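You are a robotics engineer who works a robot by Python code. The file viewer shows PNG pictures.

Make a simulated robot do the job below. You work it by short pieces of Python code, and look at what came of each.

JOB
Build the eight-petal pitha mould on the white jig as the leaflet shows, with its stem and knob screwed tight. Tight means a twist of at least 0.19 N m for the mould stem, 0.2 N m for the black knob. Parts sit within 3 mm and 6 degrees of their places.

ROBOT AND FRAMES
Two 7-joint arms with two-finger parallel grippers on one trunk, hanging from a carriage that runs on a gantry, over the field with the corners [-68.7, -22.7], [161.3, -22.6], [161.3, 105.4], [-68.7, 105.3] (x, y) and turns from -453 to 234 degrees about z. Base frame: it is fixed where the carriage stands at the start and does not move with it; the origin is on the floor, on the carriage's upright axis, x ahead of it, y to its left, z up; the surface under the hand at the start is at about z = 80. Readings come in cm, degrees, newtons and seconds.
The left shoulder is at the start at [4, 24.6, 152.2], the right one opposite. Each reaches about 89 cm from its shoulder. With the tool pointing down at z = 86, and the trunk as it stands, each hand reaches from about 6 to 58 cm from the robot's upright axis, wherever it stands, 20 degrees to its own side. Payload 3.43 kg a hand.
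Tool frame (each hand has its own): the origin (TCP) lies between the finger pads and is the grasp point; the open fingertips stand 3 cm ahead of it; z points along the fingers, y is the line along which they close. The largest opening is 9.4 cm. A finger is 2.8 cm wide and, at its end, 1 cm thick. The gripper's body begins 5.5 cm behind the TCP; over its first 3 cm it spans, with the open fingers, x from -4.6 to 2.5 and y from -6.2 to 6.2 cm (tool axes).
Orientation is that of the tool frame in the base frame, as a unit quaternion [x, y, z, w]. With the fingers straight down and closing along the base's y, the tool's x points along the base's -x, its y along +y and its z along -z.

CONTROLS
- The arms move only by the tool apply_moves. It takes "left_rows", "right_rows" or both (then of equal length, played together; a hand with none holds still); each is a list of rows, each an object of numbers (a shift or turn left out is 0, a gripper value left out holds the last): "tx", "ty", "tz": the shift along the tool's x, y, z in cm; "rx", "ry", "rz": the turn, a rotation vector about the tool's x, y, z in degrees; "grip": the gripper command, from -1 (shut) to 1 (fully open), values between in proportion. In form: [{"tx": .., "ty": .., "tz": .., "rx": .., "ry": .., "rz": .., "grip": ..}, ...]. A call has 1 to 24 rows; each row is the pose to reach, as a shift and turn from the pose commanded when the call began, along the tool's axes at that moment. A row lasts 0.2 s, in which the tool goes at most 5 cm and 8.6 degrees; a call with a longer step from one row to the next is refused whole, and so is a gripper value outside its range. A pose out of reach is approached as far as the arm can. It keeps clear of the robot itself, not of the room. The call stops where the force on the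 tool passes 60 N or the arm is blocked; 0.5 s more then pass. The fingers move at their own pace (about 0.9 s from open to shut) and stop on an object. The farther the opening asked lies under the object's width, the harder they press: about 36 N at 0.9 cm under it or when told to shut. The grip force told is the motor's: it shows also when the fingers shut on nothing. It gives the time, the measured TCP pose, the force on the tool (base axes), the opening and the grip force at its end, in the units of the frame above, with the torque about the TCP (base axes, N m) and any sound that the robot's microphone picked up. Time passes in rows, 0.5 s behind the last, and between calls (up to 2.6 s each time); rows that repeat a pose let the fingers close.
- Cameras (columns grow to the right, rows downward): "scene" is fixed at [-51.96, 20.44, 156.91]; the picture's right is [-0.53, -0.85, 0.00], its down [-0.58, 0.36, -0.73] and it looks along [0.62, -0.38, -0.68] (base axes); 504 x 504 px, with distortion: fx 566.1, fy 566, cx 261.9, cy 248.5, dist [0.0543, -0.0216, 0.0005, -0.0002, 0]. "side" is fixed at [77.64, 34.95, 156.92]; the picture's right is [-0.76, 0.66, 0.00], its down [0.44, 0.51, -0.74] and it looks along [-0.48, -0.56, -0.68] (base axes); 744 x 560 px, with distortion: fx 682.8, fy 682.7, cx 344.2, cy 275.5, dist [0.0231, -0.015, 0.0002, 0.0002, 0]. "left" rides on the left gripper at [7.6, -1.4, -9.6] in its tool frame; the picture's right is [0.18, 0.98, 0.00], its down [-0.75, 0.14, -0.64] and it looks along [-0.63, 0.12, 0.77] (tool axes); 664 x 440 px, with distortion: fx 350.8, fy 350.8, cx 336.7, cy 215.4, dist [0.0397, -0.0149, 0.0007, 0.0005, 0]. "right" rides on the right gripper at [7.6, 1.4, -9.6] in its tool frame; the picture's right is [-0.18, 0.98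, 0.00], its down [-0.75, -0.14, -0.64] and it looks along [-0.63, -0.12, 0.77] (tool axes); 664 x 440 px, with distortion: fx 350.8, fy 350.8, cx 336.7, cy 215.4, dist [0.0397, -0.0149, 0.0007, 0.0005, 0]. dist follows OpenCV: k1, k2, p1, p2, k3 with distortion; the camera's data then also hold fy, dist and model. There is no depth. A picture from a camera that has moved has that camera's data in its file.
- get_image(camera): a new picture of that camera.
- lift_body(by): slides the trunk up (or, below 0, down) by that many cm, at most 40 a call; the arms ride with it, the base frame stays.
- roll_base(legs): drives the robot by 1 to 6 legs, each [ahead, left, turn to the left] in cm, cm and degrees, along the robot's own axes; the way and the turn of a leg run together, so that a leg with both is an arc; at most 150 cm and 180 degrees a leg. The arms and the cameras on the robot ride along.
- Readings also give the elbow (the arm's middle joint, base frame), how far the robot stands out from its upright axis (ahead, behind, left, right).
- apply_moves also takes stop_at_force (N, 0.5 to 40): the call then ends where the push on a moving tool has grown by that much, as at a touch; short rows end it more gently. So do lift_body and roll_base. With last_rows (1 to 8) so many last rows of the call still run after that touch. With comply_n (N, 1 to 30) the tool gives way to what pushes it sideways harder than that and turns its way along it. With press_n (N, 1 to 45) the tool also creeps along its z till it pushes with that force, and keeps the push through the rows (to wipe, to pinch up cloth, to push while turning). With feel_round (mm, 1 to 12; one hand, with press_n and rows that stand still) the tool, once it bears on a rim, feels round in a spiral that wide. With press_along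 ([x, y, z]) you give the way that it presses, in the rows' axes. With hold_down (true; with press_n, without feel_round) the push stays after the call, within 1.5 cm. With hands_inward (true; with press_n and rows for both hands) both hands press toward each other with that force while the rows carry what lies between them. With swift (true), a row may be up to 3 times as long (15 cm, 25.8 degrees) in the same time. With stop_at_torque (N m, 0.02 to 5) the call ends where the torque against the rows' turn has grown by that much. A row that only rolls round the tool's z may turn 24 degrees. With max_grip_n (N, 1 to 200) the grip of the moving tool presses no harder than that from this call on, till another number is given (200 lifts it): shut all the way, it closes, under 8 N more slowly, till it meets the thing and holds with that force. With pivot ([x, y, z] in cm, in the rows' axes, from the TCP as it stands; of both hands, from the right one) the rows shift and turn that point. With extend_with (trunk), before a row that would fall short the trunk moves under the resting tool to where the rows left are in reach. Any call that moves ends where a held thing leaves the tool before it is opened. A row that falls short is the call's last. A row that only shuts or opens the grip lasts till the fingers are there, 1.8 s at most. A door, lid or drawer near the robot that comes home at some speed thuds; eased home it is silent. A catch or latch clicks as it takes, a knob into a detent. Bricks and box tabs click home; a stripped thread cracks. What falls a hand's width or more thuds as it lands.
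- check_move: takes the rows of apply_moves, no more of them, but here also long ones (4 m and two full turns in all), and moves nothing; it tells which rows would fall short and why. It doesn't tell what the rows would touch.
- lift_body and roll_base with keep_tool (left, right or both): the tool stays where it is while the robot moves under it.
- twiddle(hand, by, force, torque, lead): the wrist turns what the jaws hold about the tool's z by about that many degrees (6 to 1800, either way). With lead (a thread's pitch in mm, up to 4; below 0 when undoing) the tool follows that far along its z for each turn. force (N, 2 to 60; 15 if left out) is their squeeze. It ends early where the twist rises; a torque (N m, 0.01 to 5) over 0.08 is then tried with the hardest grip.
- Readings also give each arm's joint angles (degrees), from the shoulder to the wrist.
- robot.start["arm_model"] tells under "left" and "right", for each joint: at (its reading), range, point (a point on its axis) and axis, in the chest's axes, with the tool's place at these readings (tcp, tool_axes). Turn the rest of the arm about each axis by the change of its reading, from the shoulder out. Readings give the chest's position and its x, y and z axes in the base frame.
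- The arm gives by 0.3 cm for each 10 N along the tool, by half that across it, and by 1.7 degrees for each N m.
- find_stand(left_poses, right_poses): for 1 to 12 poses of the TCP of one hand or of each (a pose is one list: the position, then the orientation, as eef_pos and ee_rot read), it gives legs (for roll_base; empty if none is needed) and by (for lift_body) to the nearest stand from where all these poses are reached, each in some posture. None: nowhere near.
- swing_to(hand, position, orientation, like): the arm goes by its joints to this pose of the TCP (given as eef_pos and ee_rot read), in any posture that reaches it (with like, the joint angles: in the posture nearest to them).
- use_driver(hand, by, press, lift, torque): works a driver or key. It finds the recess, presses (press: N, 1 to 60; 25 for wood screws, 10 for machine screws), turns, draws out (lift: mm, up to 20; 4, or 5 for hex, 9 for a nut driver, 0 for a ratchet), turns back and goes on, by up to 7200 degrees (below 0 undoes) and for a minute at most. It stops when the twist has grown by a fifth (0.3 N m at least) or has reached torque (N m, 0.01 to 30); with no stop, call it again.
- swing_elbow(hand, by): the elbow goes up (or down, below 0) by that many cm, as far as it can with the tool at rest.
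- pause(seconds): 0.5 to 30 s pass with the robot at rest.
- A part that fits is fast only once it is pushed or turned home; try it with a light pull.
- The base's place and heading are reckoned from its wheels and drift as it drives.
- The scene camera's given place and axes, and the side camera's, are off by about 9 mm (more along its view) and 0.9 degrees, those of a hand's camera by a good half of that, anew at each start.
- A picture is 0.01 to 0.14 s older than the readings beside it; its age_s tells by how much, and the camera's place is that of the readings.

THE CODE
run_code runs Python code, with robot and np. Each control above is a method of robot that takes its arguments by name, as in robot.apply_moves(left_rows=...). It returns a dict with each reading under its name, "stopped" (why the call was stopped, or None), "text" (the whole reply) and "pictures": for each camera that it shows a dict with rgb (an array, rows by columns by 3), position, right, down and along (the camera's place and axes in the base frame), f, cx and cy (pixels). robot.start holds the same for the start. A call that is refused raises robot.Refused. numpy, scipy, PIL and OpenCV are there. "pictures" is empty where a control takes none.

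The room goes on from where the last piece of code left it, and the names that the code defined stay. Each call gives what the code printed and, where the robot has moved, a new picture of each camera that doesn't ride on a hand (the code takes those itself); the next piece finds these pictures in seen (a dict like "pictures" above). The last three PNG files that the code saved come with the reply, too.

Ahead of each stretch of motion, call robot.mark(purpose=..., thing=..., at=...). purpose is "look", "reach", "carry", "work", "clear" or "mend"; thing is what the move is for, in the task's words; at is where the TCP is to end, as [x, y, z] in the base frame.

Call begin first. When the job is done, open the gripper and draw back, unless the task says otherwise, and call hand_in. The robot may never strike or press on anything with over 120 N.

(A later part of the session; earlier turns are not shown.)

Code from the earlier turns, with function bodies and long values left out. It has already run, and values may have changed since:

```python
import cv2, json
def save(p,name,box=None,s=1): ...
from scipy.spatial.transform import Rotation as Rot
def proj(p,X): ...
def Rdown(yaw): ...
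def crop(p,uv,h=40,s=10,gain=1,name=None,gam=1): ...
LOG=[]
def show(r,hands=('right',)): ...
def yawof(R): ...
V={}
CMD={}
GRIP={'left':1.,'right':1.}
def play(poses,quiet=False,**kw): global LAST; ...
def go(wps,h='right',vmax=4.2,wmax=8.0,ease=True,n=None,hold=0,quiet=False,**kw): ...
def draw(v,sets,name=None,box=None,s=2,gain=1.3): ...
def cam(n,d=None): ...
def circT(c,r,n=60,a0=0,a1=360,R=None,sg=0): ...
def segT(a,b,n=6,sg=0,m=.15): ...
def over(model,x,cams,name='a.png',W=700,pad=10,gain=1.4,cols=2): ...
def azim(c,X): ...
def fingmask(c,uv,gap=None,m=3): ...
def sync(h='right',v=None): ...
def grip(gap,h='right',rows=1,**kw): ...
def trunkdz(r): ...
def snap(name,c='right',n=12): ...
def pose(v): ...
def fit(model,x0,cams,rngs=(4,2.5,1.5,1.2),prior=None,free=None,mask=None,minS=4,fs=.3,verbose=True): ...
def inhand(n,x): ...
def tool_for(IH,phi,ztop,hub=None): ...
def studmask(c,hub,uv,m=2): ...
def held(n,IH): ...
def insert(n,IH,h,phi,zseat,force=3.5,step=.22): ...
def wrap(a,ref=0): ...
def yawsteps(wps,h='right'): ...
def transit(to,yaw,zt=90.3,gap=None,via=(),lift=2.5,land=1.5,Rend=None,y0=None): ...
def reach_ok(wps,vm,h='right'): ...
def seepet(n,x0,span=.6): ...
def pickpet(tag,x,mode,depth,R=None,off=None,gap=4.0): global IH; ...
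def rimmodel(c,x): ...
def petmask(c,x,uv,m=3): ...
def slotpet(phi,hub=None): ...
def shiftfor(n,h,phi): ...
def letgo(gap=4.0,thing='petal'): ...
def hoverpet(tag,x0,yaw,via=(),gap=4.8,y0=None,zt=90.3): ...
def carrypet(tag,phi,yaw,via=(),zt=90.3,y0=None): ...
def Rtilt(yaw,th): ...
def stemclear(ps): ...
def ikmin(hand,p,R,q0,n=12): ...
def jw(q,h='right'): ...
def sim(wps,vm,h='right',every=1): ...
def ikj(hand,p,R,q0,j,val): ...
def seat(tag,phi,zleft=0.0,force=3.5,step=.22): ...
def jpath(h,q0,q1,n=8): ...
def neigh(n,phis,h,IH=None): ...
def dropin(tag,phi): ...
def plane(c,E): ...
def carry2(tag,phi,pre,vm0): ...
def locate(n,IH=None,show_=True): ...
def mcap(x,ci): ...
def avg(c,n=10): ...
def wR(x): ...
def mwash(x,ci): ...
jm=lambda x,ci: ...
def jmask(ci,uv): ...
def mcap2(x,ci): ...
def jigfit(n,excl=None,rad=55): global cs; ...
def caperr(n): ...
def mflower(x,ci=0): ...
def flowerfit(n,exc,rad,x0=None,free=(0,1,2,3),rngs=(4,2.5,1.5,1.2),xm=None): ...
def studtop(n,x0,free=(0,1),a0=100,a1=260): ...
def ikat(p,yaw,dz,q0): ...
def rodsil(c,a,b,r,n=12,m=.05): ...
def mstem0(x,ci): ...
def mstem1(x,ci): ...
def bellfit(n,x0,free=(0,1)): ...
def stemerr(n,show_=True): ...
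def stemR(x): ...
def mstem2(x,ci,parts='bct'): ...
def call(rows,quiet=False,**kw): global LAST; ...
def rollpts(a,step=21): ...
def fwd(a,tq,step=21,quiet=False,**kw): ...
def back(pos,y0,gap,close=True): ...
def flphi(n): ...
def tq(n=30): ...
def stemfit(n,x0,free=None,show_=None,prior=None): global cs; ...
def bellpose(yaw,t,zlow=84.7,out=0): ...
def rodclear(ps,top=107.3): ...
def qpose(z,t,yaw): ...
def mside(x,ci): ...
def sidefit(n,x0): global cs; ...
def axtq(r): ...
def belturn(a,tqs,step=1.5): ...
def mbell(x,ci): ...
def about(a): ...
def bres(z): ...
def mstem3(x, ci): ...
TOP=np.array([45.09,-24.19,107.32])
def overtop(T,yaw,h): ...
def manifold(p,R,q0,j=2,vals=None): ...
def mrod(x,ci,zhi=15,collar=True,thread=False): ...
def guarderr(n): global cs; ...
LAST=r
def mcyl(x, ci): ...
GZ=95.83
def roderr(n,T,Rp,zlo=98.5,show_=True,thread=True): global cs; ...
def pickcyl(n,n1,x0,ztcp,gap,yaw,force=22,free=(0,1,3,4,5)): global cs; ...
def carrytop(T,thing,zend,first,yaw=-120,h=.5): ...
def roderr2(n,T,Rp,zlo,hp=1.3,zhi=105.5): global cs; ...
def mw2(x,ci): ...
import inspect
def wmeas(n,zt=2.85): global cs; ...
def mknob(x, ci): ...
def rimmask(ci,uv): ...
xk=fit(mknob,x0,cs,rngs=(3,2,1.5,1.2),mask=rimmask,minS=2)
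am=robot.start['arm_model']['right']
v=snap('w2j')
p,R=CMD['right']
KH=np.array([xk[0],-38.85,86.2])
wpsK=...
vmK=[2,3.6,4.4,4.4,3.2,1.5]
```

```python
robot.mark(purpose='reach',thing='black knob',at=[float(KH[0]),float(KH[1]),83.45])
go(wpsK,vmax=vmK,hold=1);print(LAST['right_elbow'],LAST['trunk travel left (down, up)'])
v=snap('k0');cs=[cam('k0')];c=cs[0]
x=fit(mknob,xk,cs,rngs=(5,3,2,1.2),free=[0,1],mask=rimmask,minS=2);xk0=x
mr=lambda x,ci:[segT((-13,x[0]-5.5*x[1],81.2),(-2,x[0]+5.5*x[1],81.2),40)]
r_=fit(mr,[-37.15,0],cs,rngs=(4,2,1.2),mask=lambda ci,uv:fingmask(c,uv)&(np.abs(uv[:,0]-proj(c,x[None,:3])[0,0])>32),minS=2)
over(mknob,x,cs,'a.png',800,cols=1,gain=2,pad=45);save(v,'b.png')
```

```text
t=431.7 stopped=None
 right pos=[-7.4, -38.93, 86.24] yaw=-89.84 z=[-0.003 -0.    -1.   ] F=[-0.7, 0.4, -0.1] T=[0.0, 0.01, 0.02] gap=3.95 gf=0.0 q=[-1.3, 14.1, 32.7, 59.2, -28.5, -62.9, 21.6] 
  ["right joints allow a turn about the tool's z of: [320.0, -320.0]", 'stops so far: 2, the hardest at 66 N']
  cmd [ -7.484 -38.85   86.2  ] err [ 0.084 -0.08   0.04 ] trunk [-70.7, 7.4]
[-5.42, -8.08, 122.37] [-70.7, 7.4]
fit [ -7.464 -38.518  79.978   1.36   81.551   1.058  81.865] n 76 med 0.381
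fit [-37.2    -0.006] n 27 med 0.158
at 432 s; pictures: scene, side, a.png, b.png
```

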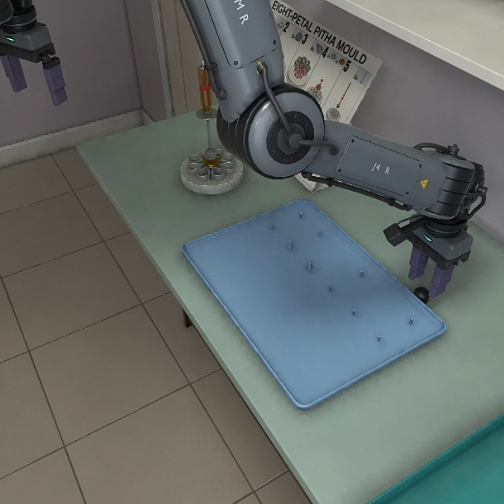

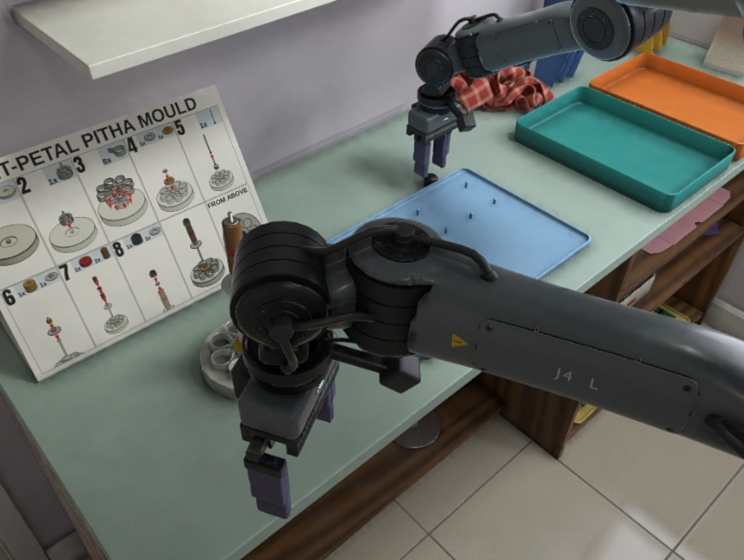

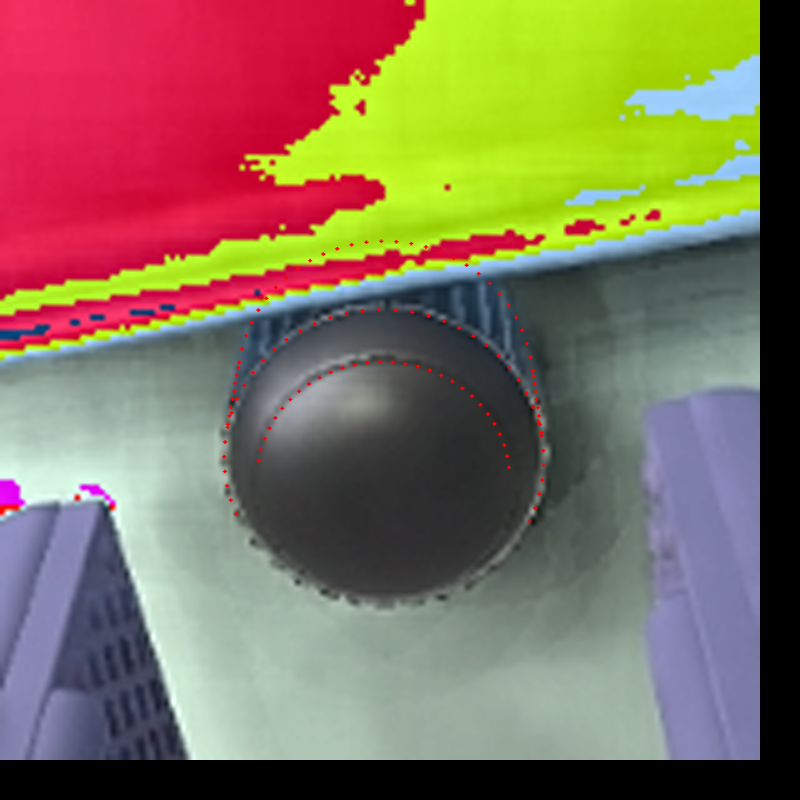

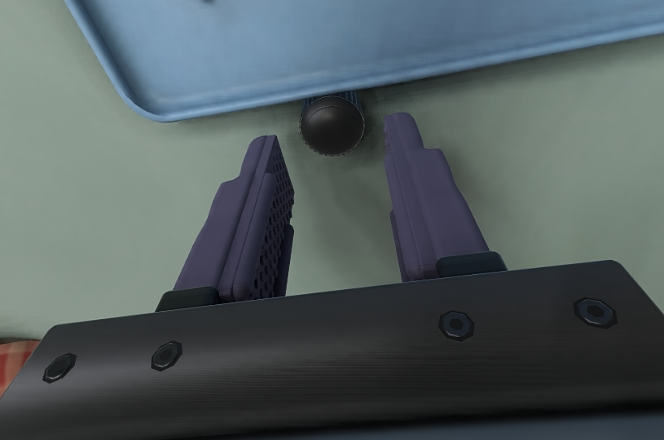

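```python
sync('right','k0');CMD['right'][1]=Rdown(-90)
go([((xk0[0],-38.83,83.45),None,None)],vmax=.7,stop_at_force=3)
if not LAST['stopped']:
    v=snap('k1');cs=[cam('k1')];c=cs[0]
    xk1=fit(mknob,xk0,cs,rngs=(5,3,2,1.2),free=[0,1],mask=rimmask,minS=2);p,R=pose(v);print(R.T@(xk1[:3]-p))
    grip(0,max_grip_n=30)
    v=snap('k2');cs=[cam('k2')];c=cs[0]
    xk2=fit(mknob,xk1,cs,rngs=(5,3,2,1.2),free=[0,1],mask=rimmask,minS=2);p,R=pose(v);Tk=R.T@(xk2[:3]-p);print('in tool',Tk,R[:,2])
    over(mknob,xk2,cs,'a.png',800,cols=1,gain=1.9,pad=30)
```

```text
t=433.5 stopped=None
 right pos=[-7.66, -38.62, 83.46] yaw=-89.84 z=[-0.003 -0.    -1.   ] F=[-0.2, 0.6, -0.4] T=[0.01, -0.02, 0.02] gap=3.95 gf=0.1 q=[1.0, 15.9, 29.7, 50.6, -24.8, -57.1, 19.4] 
  ["right joints allow a turn about the tool's z of: [310.0, -320.0]", 'stops so far: 2, the hardest at 66 N']
  cmd [ -7.464 -38.83   83.45 ] err [-0.196  0.21   0.01 ] trunk [-70.7, 7.4]
fit [ -7.493 -38.41   79.978   1.36   81.551   1.058  81.865] n 71 med 0.399
[0.251 0.125 3.45 ]
t=434.6 stopped=None
 right pos=[-7.62, -38.66, 83.45] yaw=-89.68 z=[-0.003 -0.    -1.   ] F=[0.7, 0.2, -0.9] T=[-0.03, 0.0, -0.01] gap=2.58 gf=28.5 q=[1.1, 16.0, 29.7, 50.5, -24.8, -57.1, 19.4] 
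  ["right joints allow a turn about the tool's z of: [310.0, -320.0]", 'stops so far: 2, the hardest at 66 N']
  cmd [ -7.464 -38.83   83.45 ] err [-0.156  0.17   0.   ] trunk [-70.7, 7.4]
fit [ -7.628 -38.442  79.978   1.36   81.551   1.058  81.865] n 35 med 0.217
in tool [ 0.291 -0.003  3.471] [-0.003  0.    -1.   ]
at 435 s; pictures: scene, side, a.png
```

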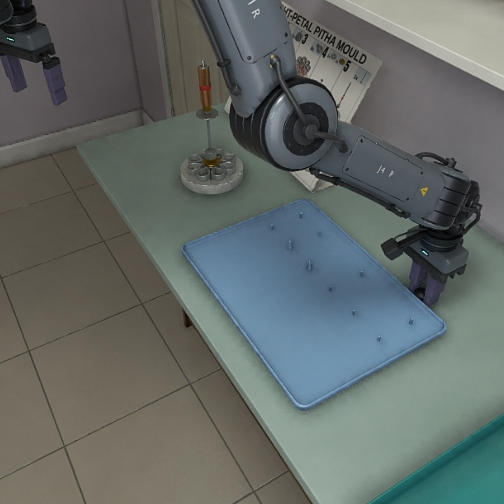

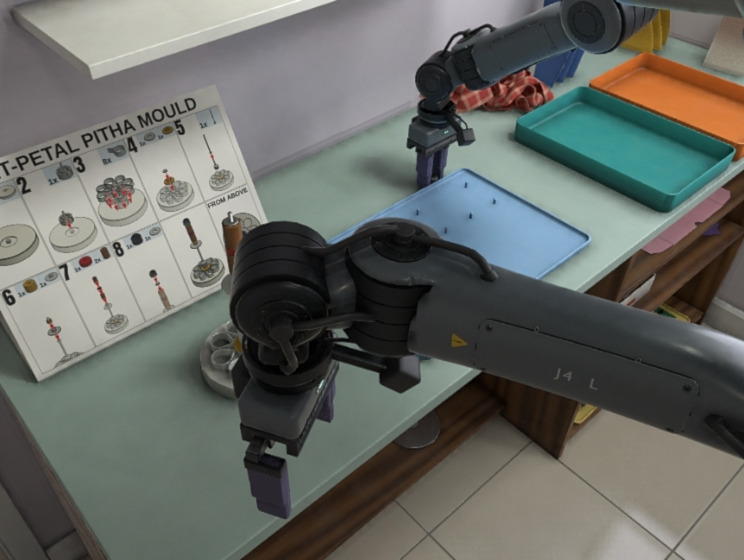

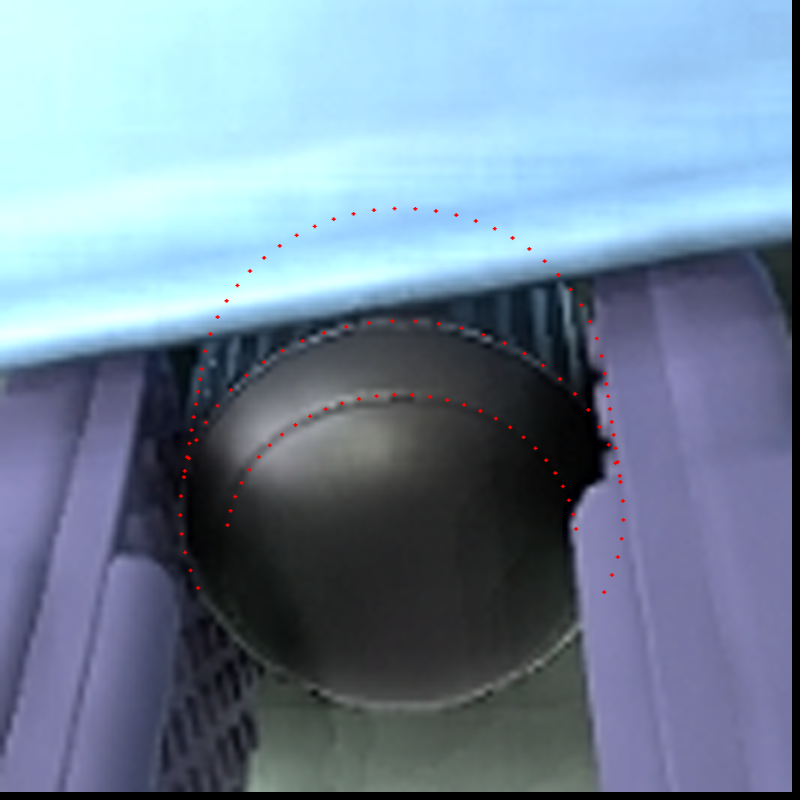

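```python
robot.mark(purpose='carry',thing='black knob',at=[45.1,-24.2,110.5])
r=robot.lift_body(by=7.0);LAST=r;LOG.append(r);show(r);print(r['trunk travel left (down, up)'],r['chest position'],r['left_eef_pos'])
for h in CMD: CMD[h][0]=CMD[h][0]+[0,0,7.0]
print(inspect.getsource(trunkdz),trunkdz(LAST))
v=snap('k3');cs=[cam('k3')];c=cs[0];p,R=pose(v);print(p,v['tcp'])
x0=xk2.copy();dz=p[2]-pose(V['k2'])[0][2];x0[[2,4,6]]+=dz;x0[:2]=(p+R@Tk)[:2]
xk3=fit(mknob,x0,cs,rngs=(3,2,1.2),free=[0,1,2],mask=lambda ci,uv:fingmask(c,uv,m=2),minS=2);print(R.T@(xk3[:3]-p))
over(mknob,xk3,cs,'a.png',800,cols=1,gain=1.9,pad=20)
```

```text
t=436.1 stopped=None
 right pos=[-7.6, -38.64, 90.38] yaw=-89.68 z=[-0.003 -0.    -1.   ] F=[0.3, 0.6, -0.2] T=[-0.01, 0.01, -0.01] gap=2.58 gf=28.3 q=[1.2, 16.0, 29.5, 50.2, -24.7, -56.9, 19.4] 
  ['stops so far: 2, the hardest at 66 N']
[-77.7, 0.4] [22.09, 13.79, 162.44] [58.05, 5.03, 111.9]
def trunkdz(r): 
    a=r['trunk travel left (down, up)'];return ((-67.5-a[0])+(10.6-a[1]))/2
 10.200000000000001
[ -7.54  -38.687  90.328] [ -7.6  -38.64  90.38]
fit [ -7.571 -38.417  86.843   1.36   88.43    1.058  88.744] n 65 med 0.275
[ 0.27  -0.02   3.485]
at 436 s; pictures: scene, side, a.png
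```

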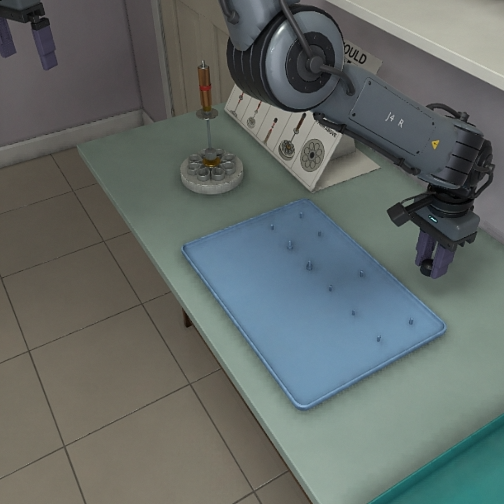

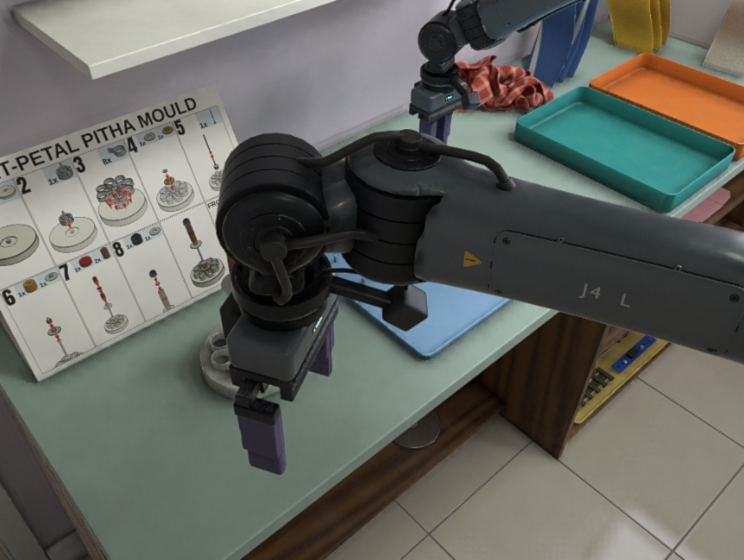

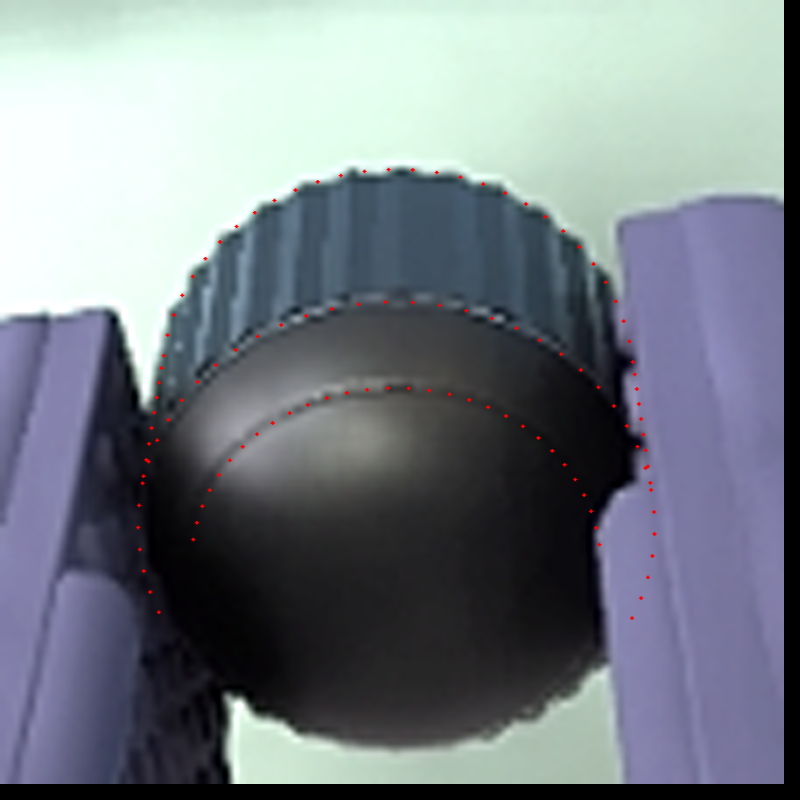

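```python
def mknob2(x,ci):
    # cx,cy,zb,R,h,Rs
    c=cs[ci];a=azim(c,x);P=lambda z:(x[0],x[1],z)
    return [circT(P(x[2]+x[4]),x[5],30,a-70,a+70),circT(P(x[2]),x[3],40,a-75,a+75),circT(P(x[2]+x[4]),x[3],16,a+105,a+150),circT(P(x[2]+x[4]),x[3],16,a-150,a-105)]+rodsil(c,P(x[2]+.15),P(x[2]+x[4]-.1),x[3],8)
cs=[cam('k3')];c=cs[0];p,R=pose(V['k3'])
for zb in (3.40,3.47,3.54):
    x=fit(mknob2,[xk3[0],xk3[1],p[2]-zb,1.34,1.55,1.32],cs,rngs=(3,2,1.2),free=[0,1,3,4,5],mask=lambda ci,uv:fingmask(c,uv,m=0),minS=2);print(R.T@(x[:3]-p))
    if zb==3.47: xk4=x
over(mknob2,xk4,cs,'a.png',800,cols=1,gain=1.9,pad=20)
Tk=R.T@(xk4[:3]-p)
YK=30
H=overtop(Tk,YK,.5);print(H)
wps=[((-3,-35.5,94),-78,None),((18,-31,103.5),-28,None),(H+[-9.5,-3.5,-.6],12,None),(H+[-3.5,-.6,1.0],27,None),(H+[-.6,0,.5],YK,None),(H,YK,None)];vm=[3.5,4.4,4.4,3.6,2,.9]
print(reach_ok(wps,vm));q=sim(wps,vm,every=2)
```

```text
fit [ -7.559 -38.421  86.928   1.394   1.455   1.332] n 74 med 0.243
[ 0.265 -0.008  3.4  ]
fit [ -7.566 -38.458  86.858   1.401   1.463   1.34 ] n 74 med 0.243
[ 0.228 -0.015  3.47 ]
fit [ -7.573 -38.495  86.788   1.409   1.471   1.347] n 74 med 0.243
[ 0.191 -0.022  3.54 ]
[ 45.28  -24.063 111.29 ]
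19 every row is in reach
True
[ -6.7 -38.2  91.1] [ -1.  15.  29.  55. -26. -59.  20.] elbow [ -5.  -9. 130.] j5 [ -9. -32. 114.]
[ -1.8 -35.2  94.5] [ -8.  10.  26.  72. -33. -66.  20.] elbow [ -5.  -4. 129.] j5 [ -6. -29. 117.]
[  4.9 -33.8  97.6] [-10.   8.  19.  82. -38. -72.  17.] elbow [ -4.  -2. 129.] j5 [ -1. -29. 119.]
[ 11.6 -32.4 100.6] [ -9.   7.  12.  88. -43. -78.  14.] elbow [ -3.  -2. 129.] j5 [  5. -29. 121.]
[ 18.3 -31.  103.6] [ -6.   4.   6.  91. -49. -84.  10.] elbow [  0.  -3. 128.] j5 [ 11. -29. 123.]
[ 25.3 -29.6 106.5] [ -1.  -0.   1.  91. -54. -90.   4.] elbow [  4.  -4. 128.] j5 [ 18. -29. 125.]
[ 32.4 -28.2 109.3] [  5.  -5.  -4.  88. -58. -96.  -2.] elbow [  8.  -5. 129.] j5 [ 25. -29. 128.]
[ 39.1 -26.  111.6] [ 10. -10. -10.  82. -62. -99.  -8.] elbow [ 13.  -6. 130.] j5 [ 32. -28. 129.]
[ 44.  -24.2 111.9] [ 16. -12. -17.  74. -61. -97.  -9.] elbow [ 15.  -8. 131.] j5 [ 37. -27. 130.]
[ 45.3 -24.1 111.3] [ 19. -11. -20.  71. -60. -94.  -8.] elbow [ 16. -10. 132.] j5 [ 38. -27. 130.]
at 436 s; pictures: scene, side, a.png
```

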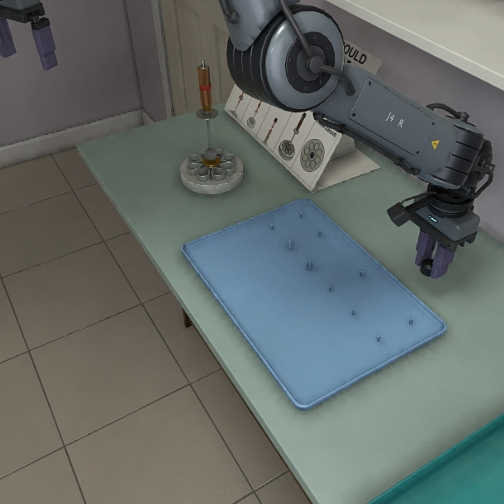

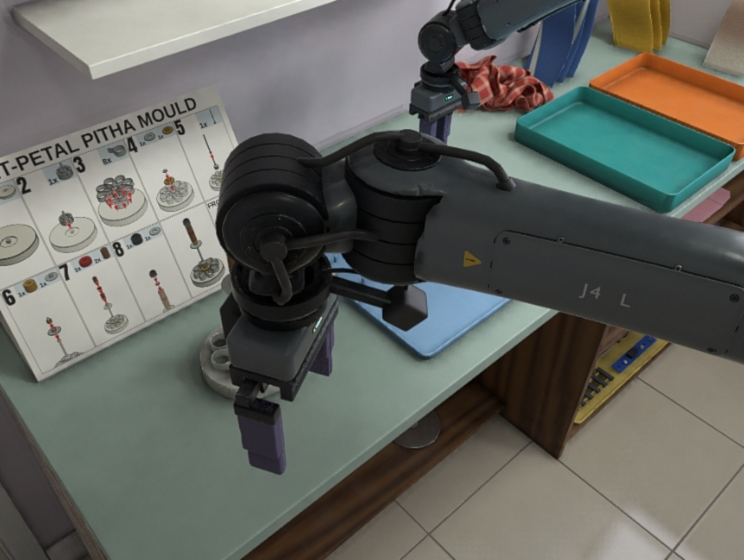

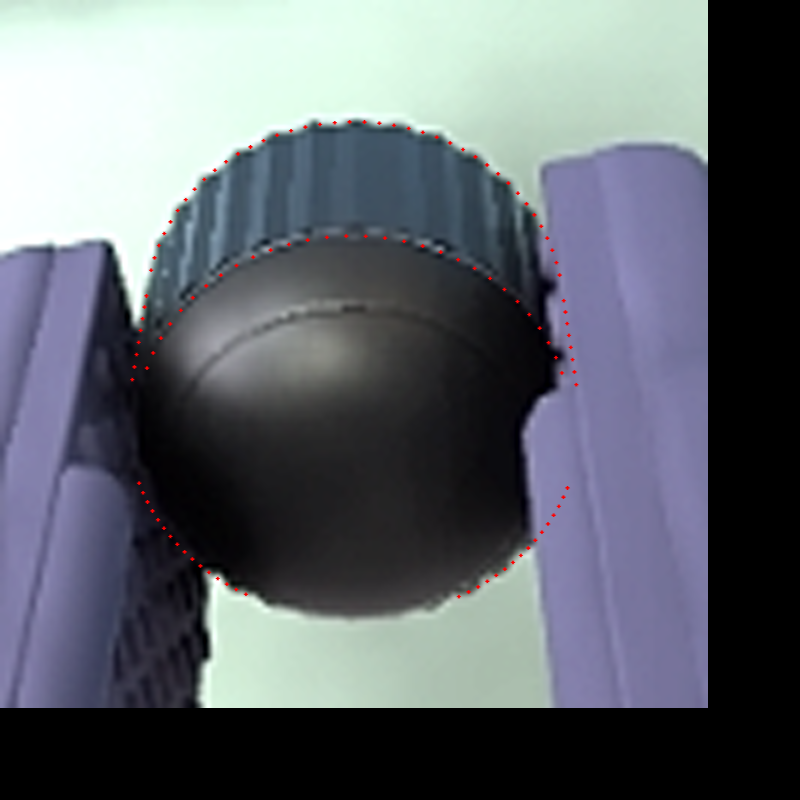

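```python
Tk=np.array([.25,-.01,3.45]);YK=35
H=overtop(Tk,YK,.5)
wps=[((-3,-35.5,94),-76,None),((18,-31,103.5),-24,None),(H+[-9.5,-3.5,-.6],17,None),(H+[-3.5,-.6,1.0],32,None),(H+[-.6,0,.5],YK,None),(H,YK,None)];vm=[3.5,4.4,4.4,3.6,2,.9]
def kmeas(n,T,name='a.png'):
    global cs
    cs=[cam(n)];c=cs[0];p,R=pose(V[n]);b=p+R@T;a=azim(c,TOP)
    hull=cv2.convexHull(proj(c,np.vstack([circT(b,1.42,40)[0],circT(b+[0,0,1.5],1.42,40)[0]])).astype(np.float32))
    mk=lambda ci,uv:(uv[:,1]>2)&fingmask(c,uv,m=2)&np.array([cv2.pointPolygonTest(hull,(float(a),float(b_)),True)<-1.5 for a,b_ in uv])
    mwd=lambda y,ci:[circT((y[0],y[1],y[2]),1.14,40,a-100,a+100)]+rodsil(c,(y[0],y[1],102),(y[0],y[1],105.7),1.14,14)
    y=fit(mwd,np.r_[TOP[:2],105.92],cs,rngs=(5,3,2,1.2),free=[0,1],mask=mk,minS=2)
    mg=lambda x,ci:[circT((x[0],x[1],GZ),2.395,30,a+65,a+160),circT((x[0],x[1],GZ),2.395,30,a-160,a-65)]
    g=fit(mg,TOP[:2],cs,rngs=(5,3,2,1.2),mask=mk)
    x=fit(mknob2,[*b,1.398,1.46,1.337],cs,rngs=(2,1.2),free=[0,1],mask=lambda ci,uv:fingmask(c,uv,m=0),minS=2)
    e=np.r_[y[:2],TOP[2]]-x[:3]
    print('tcp',p.round(3),'knob',x[:3].round(3),'in tool',(R.T@(x[:3]-p)).round(3),'wood',y.round(3),'guard',g.round(3),'\nerr',e.round(3),'tool',(R.T@e).round(3))
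    draw(c,[proj(c,np.vstack([k[0] for k in mknob2(x,0)])),proj(c,np.vstack([k[0] for k in mwd(y,0)+mg(g,0)]))],name,(270,20,400,190),6,1.6)
    return e
if reach_ok(wps,vm):
    go(wps,vmax=vm,hold=1);print(LAST['right_elbow'],LAST['trunk travel left (down, up)'])
    v=snap('k4');e=kmeas('k4',Tk)
```

```text
20 every row is in reach
t=441.2 stopped=None
 right pos=[45.26, -23.84, 111.27] yaw=35.02 z=[-0.003 -0.003 -1.   ] F=[0.6, -0.7, -0.5] T=[0.02, -0.01, -0.01] gap=2.58 gf=29.0 q=[13.9, -9.3, -25.7, 77.3, -30.8, -94.5, -37.9] 
  ["right joints allow a turn about the tool's z of: [130.0, -10.0]", 'stops so far: 2, the hardest at 66 N']
  cmd [ 45.289 -24.038 111.27 ] err [-0.029  0.198  0.   ] trunk [-77.7, 0.4]
[13.93, -7.68, 130.78] [-77.7, 0.4]
fit [ 45.202 -24.169 105.92 ] n 47 med 0.238
fit [ 45.148 -24.161] n 49 med 0.311
fit [ 45.043 -23.967 107.788   1.398   1.46    1.337] n 72 med 0.243
tcp [ 45.231 -23.81  111.237] knob [ 45.043 -23.967 107.788] in tool [ 0.231 -0.015  3.45 ] wood [ 45.202 -24.169 105.92 ] guard [ 45.148 -24.161] 
err [ 0.159 -0.202 -0.468] tool [-0.016 -0.256  0.469]
at 441 s; pictures: scene, side, a.png
```

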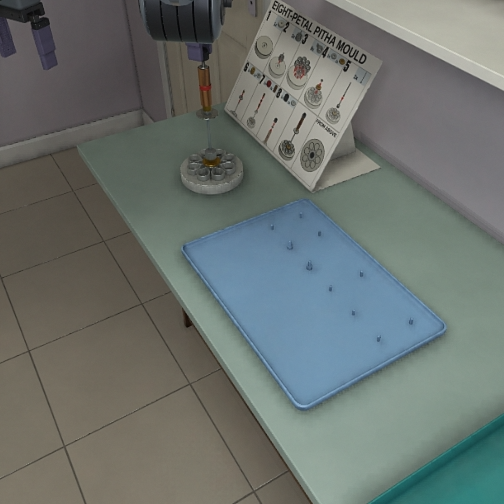

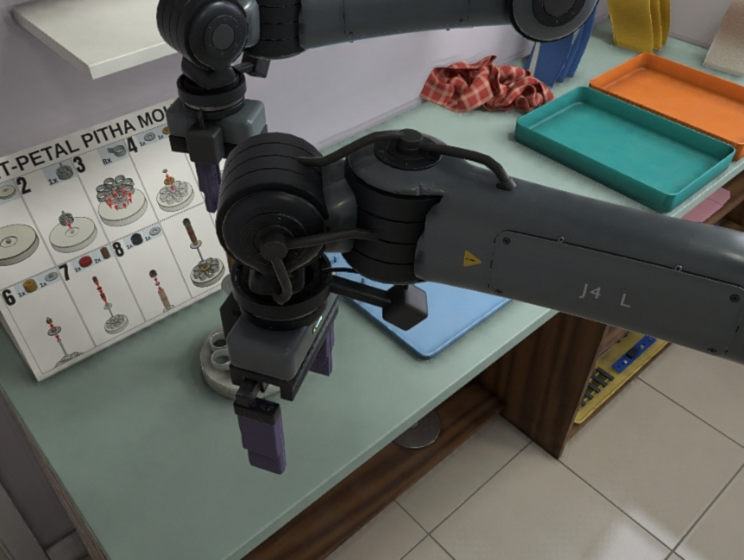

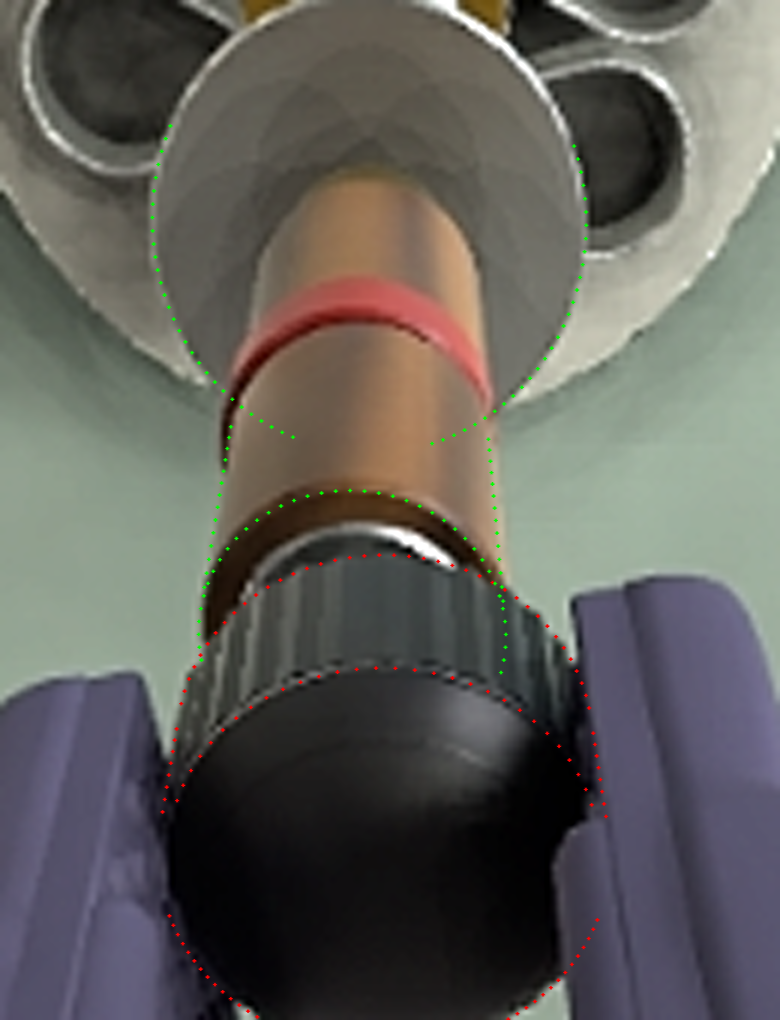

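```python
def kmeas(n,T,name='a.png'):
    global cs
    cs=[cam(n)];c=cs[0];p,R=pose(V[n]);b=p+R@T;a=azim(c,TOP)
    hull=cv2.convexHull(proj(c,np.vstack([circT(b,1.42,40)[0],circT(b+[0,0,1.5],1.42,40)[0]])).astype(np.float32))
    mk=lambda ci,uv:(uv[:,1]>2)&fingmask(c,uv,m=2)&np.array([cv2.pointPolygonTest(hull,(float(a),float(b_)),True)<-1.2 for a,b_ in uv])
    mwd=lambda y,ci:[circT((y[0],y[1],y[2]),y[3]-.03,30,a-60,a+60)]+rodsil(c,(y[0],y[1],102),(y[0],y[1],105.7),y[3],16)
    y=fit(mwd,np.r_[45.17,-24.13,105.94,1.19],cs,rngs=(2,1.5,1.2),free=[0,1,3],mask=mk,minS=2)
    mg=lambda x,ci:[circT((x[0],x[1],GZ),2.395,30,a+65,a+160),circT((x[0],x[1],GZ),2.395,30,a-160,a-65)]
    g=fit(mg,TOP[:2],cs,rngs=(5,3,2,1.2),mask=mk)
    mwa=lambda x,ci:[circT((x[0],x[1],105.96),.9,30,a-60,a+60)]
    try: w=fit(mwa,y[:2],cs,rngs=(2,1.2),mask=mk)
    except Exception as ex: w=y[:2]
    x=fit(mknob2,[*b,1.398,1.46,1.337],cs,rngs=(2,1.2),free=[0,1],mask=lambda ci,uv:fingmask(c,uv,m=0),minS=2)
    print('tcp',p.round(3),'knob',x[:3].round(3),'in tool',(R.T@(x[:3]-p)).round(3))
    for nm,k in(('wood',y),('guard',g),('washer',w)): print(nm,k.round(3),'err tool',(R.T@(np.r_[k[:2],TOP[2]]-x[:3])).round(3))
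    draw(c,[proj(c,np.vstack([k[0] for k in mknob2(x,0)])),proj(c,np.vstack([k[0] for k in mwd(y,0)+mg(g,0)])),proj(c,mwa(w,0)[0][0])],name,(285,50,385,150),9,1.6)
kmeas('k4',Tk)
# wood and washer relative to the stud, from the clear view
cs=[cam('w2j')];c=cs[0];a=azim(c,TOP)
mwd=lambda y,ci:[circT((y[0],y[1],y[2]),y[3]-.03,30,a-60,a+60)]+rodsil(c,(y[0],y[1],102),(y[0],y[1],105.7),y[3],16)
y=fit(mwd,np.r_[45.04,-24.2,105.94,1.17],cs,rngs=(3,2,1.2),free=[0,1,3],minS=2)
w=fit(lambda x,ci:[circT((x[0],x[1],105.96),.9,30,a-60,a+60),circT((x[0],x[1],106.07),.9,30,a+70,a+140),circT((x[0],x[1],106.07),.9,30,a-140,a-70)],y[:2],cs,rngs=(2,1.2))
s=fit(lambda x,ci:[circT((x[0],x[1],107.32),x[2],20)]+rodsil(c,(x[0],x[1],106.5),(x[0],x[1],107.1),.295,8),[*w,.2],cs,rngs=(2,1.2),minS=2)
```

```text
fit [ 45.14  -24.185 105.94    1.118] n 47 med 0.157
fit [ 45.148 -24.161] n 49 med 0.311
fit [ 45.166 -24.146] n 23 med 0.161
fit [ 45.043 -23.967 107.788   1.398   1.46    1.337] n 72 med 0.243
tcp [ 45.231 -23.81  111.237] knob [ 45.043 -23.967 107.788] in tool [ 0.231 -0.015  3.45 ]
wood [ 45.14  -24.185 105.94    1.118] err tool [ 0.045 -0.234  0.469]
guard [ 45.148 -24.161] err tool [ 0.024 -0.219  0.469]
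washer [ 45.166 -24.146] err tool [ 0.001 -0.216  0.469]
fit [ 45.068 -24.191 105.94    1.135] n 50 med 0.118
fit [ 45.021 -24.188] n 88 med 0.207
fit [ 45.031 -24.226   0.218] n 33 med 0.191
at 441 s; pictures: a.png
```

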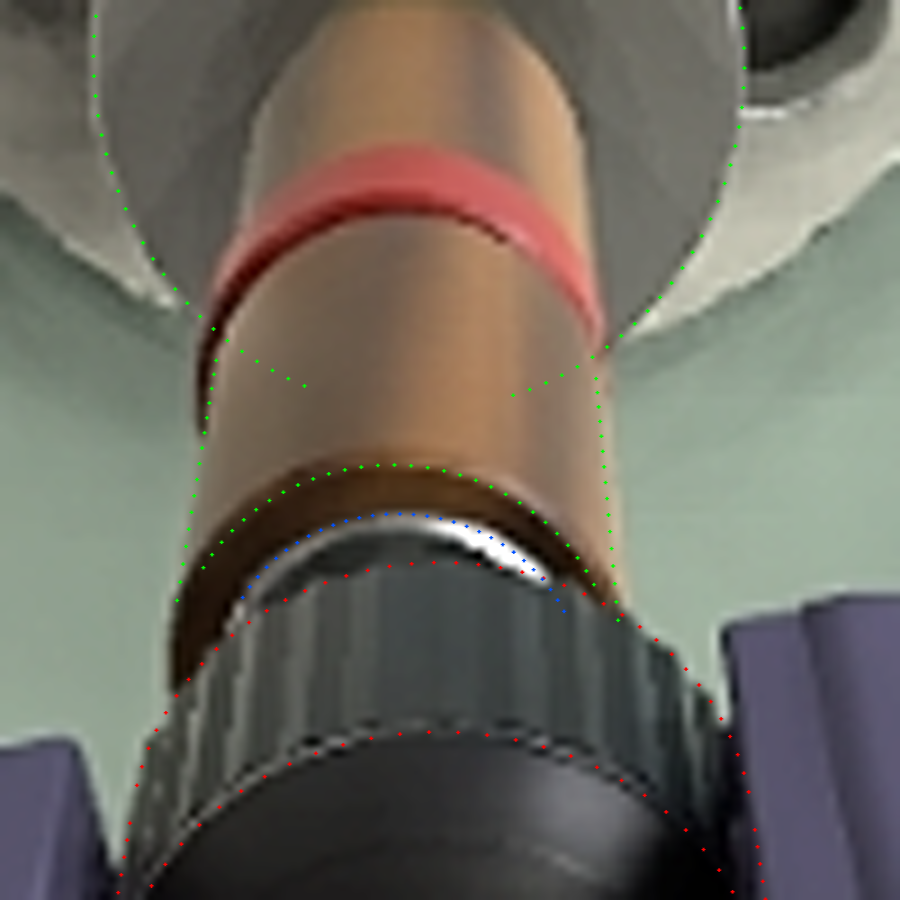

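```python
p,R=CMD['right']
go([(p+R@np.array([.02,-.2,.27]),None,None)],n=2,hold=1,stop_at_force=3)
v=snap('k5');kmeas('k5',Tk)
```

```text
t=441.9 stopped=None
 right pos=[45.33, -24.13, 110.81] yaw=35.02 z=[-0.004 -0.001 -1.   ] F=[0.0, -0.6, 0.1] T=[0.02, 0.0, 0.01] gap=2.58 gf=28.4 q=[14.4, -9.2, -25.8, 76.3, -30.7, -93.8, -37.9] 
  ["right joints allow a turn about the tool's z of: [120.0, -20.0]", 'stops so far: 2, the hardest at 66 N']
  cmd [ 45.387 -24.214 111.   ] err [-0.057  0.084 -0.19 ] trunk [-77.7, 0.4]
fit [ 45.138 -24.186 105.94    1.115] n 49 med 0.174
fit [ 45.174 -24.162] n 48 med 0.212
fit [ 45.364 -24.47 ] n 2 med 0.0
fit [ 45.14  -24.168 107.41    1.398   1.46    1.337] n 73 med 0.252
tcp [ 45.331 -24.015 110.859] knob [ 45.14  -24.168 107.41 ] in tool [ 0.232 -0.015  3.45 ]
wood [ 45.138 -24.186 105.94    1.115] err tool [ 0.012 -0.013  0.09 ]
guard [ 45.174 -24.162] err tool [-0.031 -0.014  0.09 ]
washer [ 45.364 -24.47 ] err tool [-0.01  -0.376  0.09 ]
at 442 s; pictures: scene, side, a.png
```

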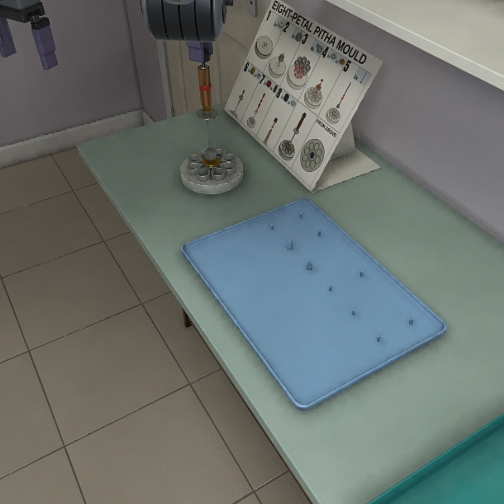

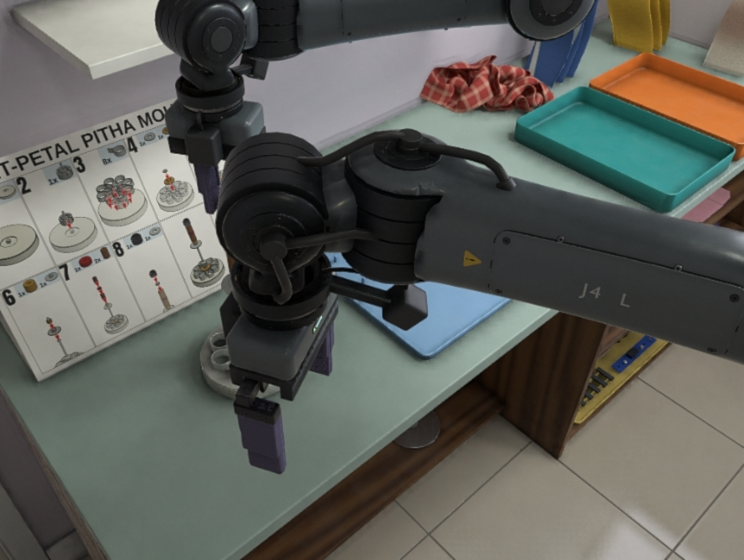

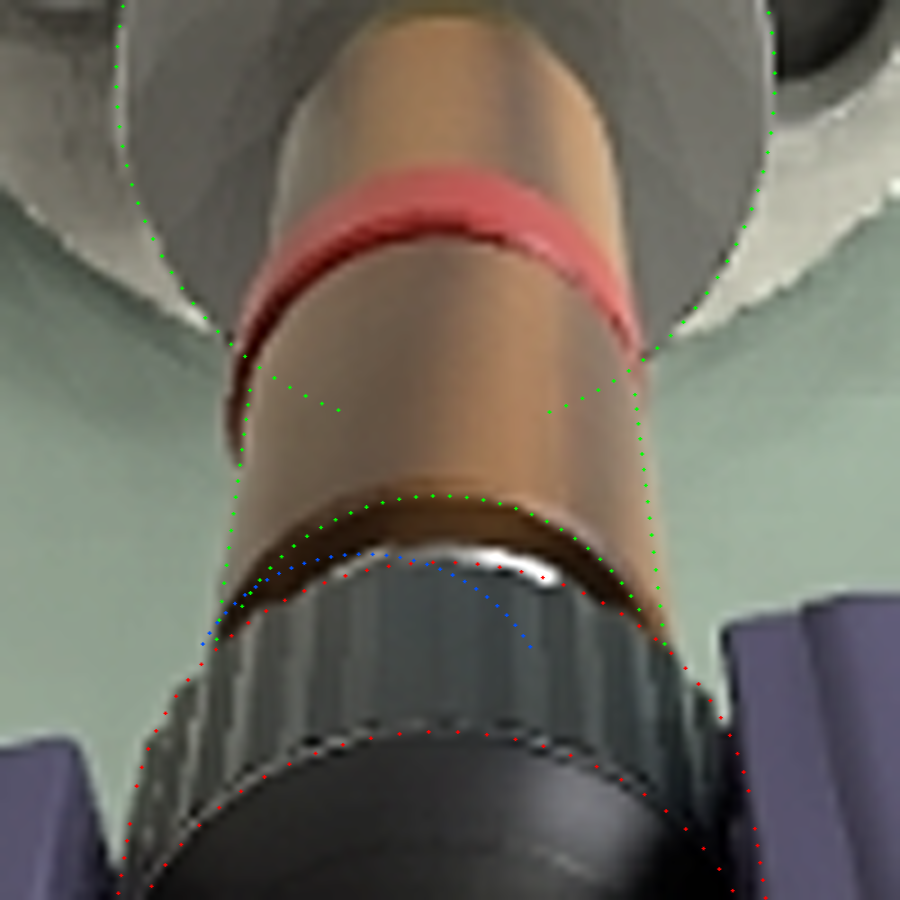

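```python
p,R=CMD['right'];g=GRIP['right']
ps=[(p+R@np.array([0,0,d]),R,g) for d in (.12,.24,.36,.48,.6,.72,.84,.96)]
play({'right':ps},stop_at_force=3)
v=snap('k6');kmeas('k6',Tk)
```

```text
t=444.4 stopped=stopped in row 8 (right hand): the force on the tool changed by as much as was asked; the commanded pose now lies on the row's line, as far along as the tool got
 right pos=[45.24, -24.0, 109.84] yaw=35.02 z=[-0.001 -0.003 -1.   ] F=[0.3, -0.7, -2.6] T=[0.0, -0.05, -0.01] gap=2.58 gf=28.6 q=[14.7, -8.5, -26.7, 74.8, -30.3, -92.0, -37.5] 
  ["right joints allow a turn about the tool's z of: [110.0, -260.0]", 'stops so far: 2, the hardest at 66 N', "stopped in row 8 (right hand): the force on the tool changed by as much as was asked; the commanded pose now lies on the row's line, as far along as the tool got"]
  cmd [ 45.24 -24.   109.84] err [0. 0. 0.] trunk [-77.7, 0.4]
numpy/_core/fromnumeric.py:3860: RuntimeWarning: Mean of empty slice.
  return _methods._mean(a, axis=axis, dtype=dtype,
fit [ 40.401 -26.218 105.94    0.254] n 0 med nan
fit [ 45.    -24.122] n 45 med 0.166
fit [ 40.401 -26.218] n 0 med nan
fit [ 45.055 -24.139 106.399   1.398   1.46    1.337] n 76 med 0.201
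tcp [ 45.243 -23.984 109.848] knob [ 45.055 -24.139 106.399] in tool [ 0.232 -0.014  3.45 ]
wood [ 40.401 -26.218 105.94    0.254] err tool [ 5.006  0.973 -0.907]
guard [ 45.    -24.122] err tool [ 0.038  0.044 -0.921]
washer [ 40.401 -26.218] err tool [ 5.006  0.973 -0.907]
at 444 s; pictures: scene, side, a.png
```

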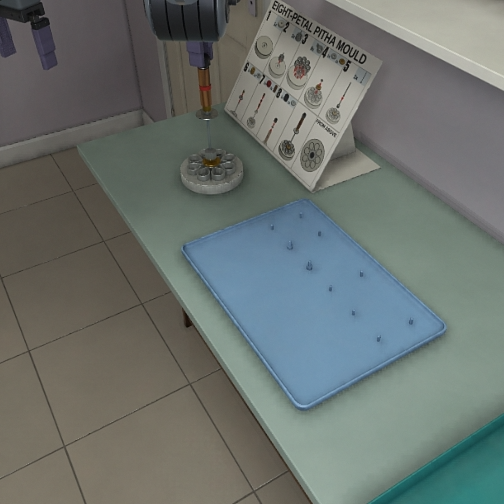

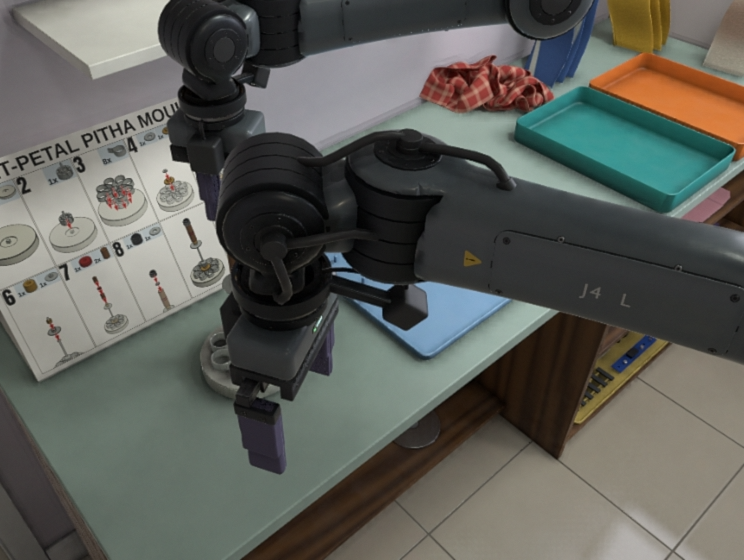

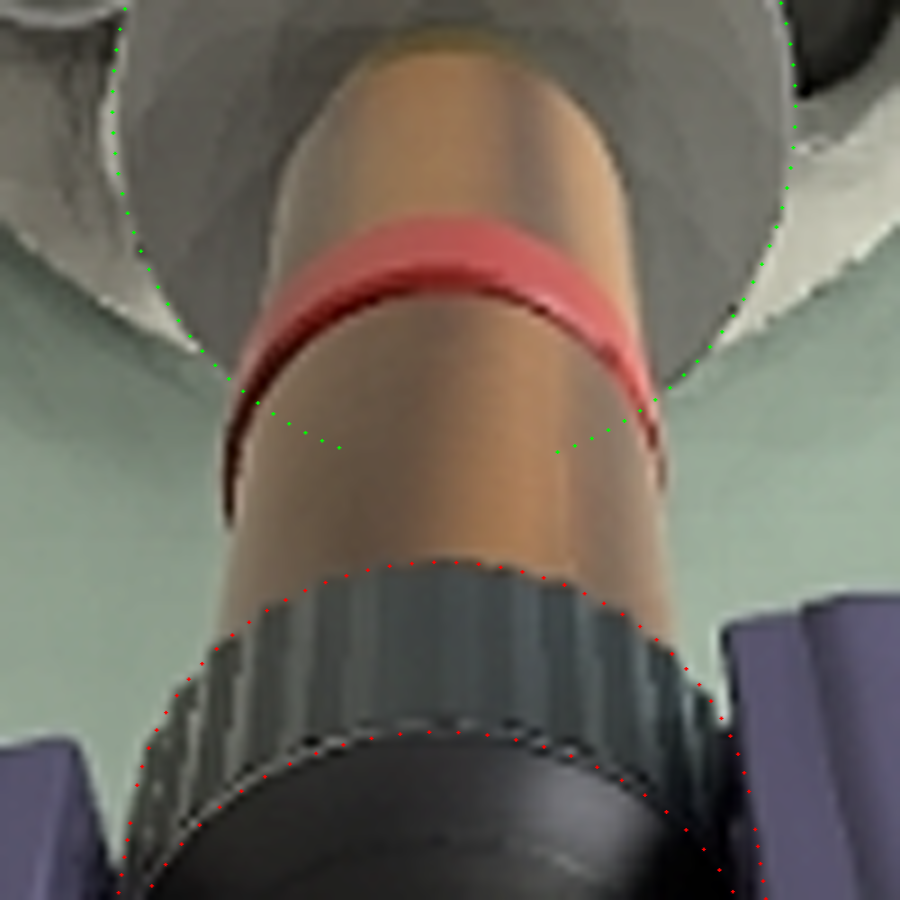

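```python
for rng_ in (np.arange(10,241,10),-np.arange(10,241,10)):
    print(robot.check_move(right_rows=[{'rz':float(a)} for a in rng_])['text'][:300])
for i,r in enumerate(LOG):
    if r['stopped'] and 'force' in r['stopped']: print(i,r['clock'],r['right_eef_pos'],r['right_contact_force'])
for i in range(90,99): r=LOG[i];print(i,r['clock'],r['right_eef_pos'],round(yawof(Rot.from_quat(r['right_ee_rot']).as_matrix())),r['right_contact_force'],r['right_wrist_torque'],r['right_finger_gap'],(r['stopped'] or '')[:40])
```

```text
every row is in reach
every row is in reach
2 10.4 [-3.05, -14.19, 87.37] [0.9, 0.2, -0.4]
8 21.5 [45.28, -24.81, 86.45] [-0.4, 0.3, 0.9]
9 24.1 [45.14, -24.39, 85.67] [-1.0, -0.2, -0.1]
17 38.4 [49.48, -24.54, 85.89] [-0.2, -0.3, 0.2]
26 53.5 [41.16, -24.02, 85.96] [-0.2, 0.1, 0.3]
34 67.6 [44.8, -28.59, 85.59] [-0.8, -0.6, 0.6]
37 76.8 [-8.61, -27.81, 83.9] [0.3, 1.1, 0.8]
41 85.8 [45.53, -18.97, 85.85] [-0.6, -0.2, -0.5]
49 103.8 [41.81, -27.22, 86.85] [0.3, 0.6, 0.5]
81 167.1 [44.99, -24.38, 87.52] [-0.1, 0.2, 0.4]
84 172.9 [22.21, -5.15, 83.09] [-0.2, 0.8, 1.0]
96 196.6 [45.14, -24.32, 104.52] [0.3, 0.1, -0.3]
131 331.3 [45.24, -24.51, 110.77] [-0.5, 0.9, 1.4]
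150 373.9 [45.22, -24.13, 103.12] [-0.2, -0.1, 0.2]
157 390.3 [45.05, -24.21, 109.1] [0.8, -0.2, 0.6]
158 393.6 [45.11, -24.34, 104.74] [-0.7, 0.4, 1.6]
165 409.2 [44.98, -24.22, 106.73] [0.0, 0.6, 0.3]
168 416.1 [11.9, -35.24, 83.96] [0.7, 0.8, 0.4]
182 444.4 [45.24, -24.0, 109.84] [0.3, -0.7, -2.6]
90 183.1 [45.11, -24.41, 97.12] -120 [0.0, 0.0, -0.4] [-0.02, -0.06, 0.0] 3.03 
91 186.8 [-10.36, -32.21, 100.38] -160 [-0.4, -0.3, -0.2] [-0.01, 0.04, 0.03] 4.03 
92 188.0 [-11.08, -32.61, 99.5] -160 [0.6, 0.0, -0.3] [0.04, 0.0, 0.02] 2.0 
93 188.5 [-11.1, -32.58, 99.55] -160 [-0.2, 1.0, 0.4] [0.07, 0.03, 0.0] 0.54 
94 193.5 [45.18, -24.32, 105.89] -45 [0.2, -0.7, -0.2] [-0.01, 0.0, 0.01] 0.54 
95 194.2 [45.05, -24.45, 105.45] -45 [-0.1, 0.8, -0.7] [-0.01, 0.01, -0.01] 0.54 
96 196.6 [45.14, -24.32, 104.52] -45 [0.3, 0.1, -0.3] [-0.02, 0.07, -0.02] 0.54 stopped in row 9 (right hand): the force
97 199.2 [45.13, -24.37, 104.49] 180 [0.2, -0.3, 0.3] [-0.05, 0.07, 0.02] 0.54 
98 245.4 [44.9, -24.34, 104.41] -160 [0.6, 0.8, 0.5] [-0.04, -0.01, 0.01] 1.25 the arm was blocked (arm near the robot'
at 444 s; pictures: scene, side
```

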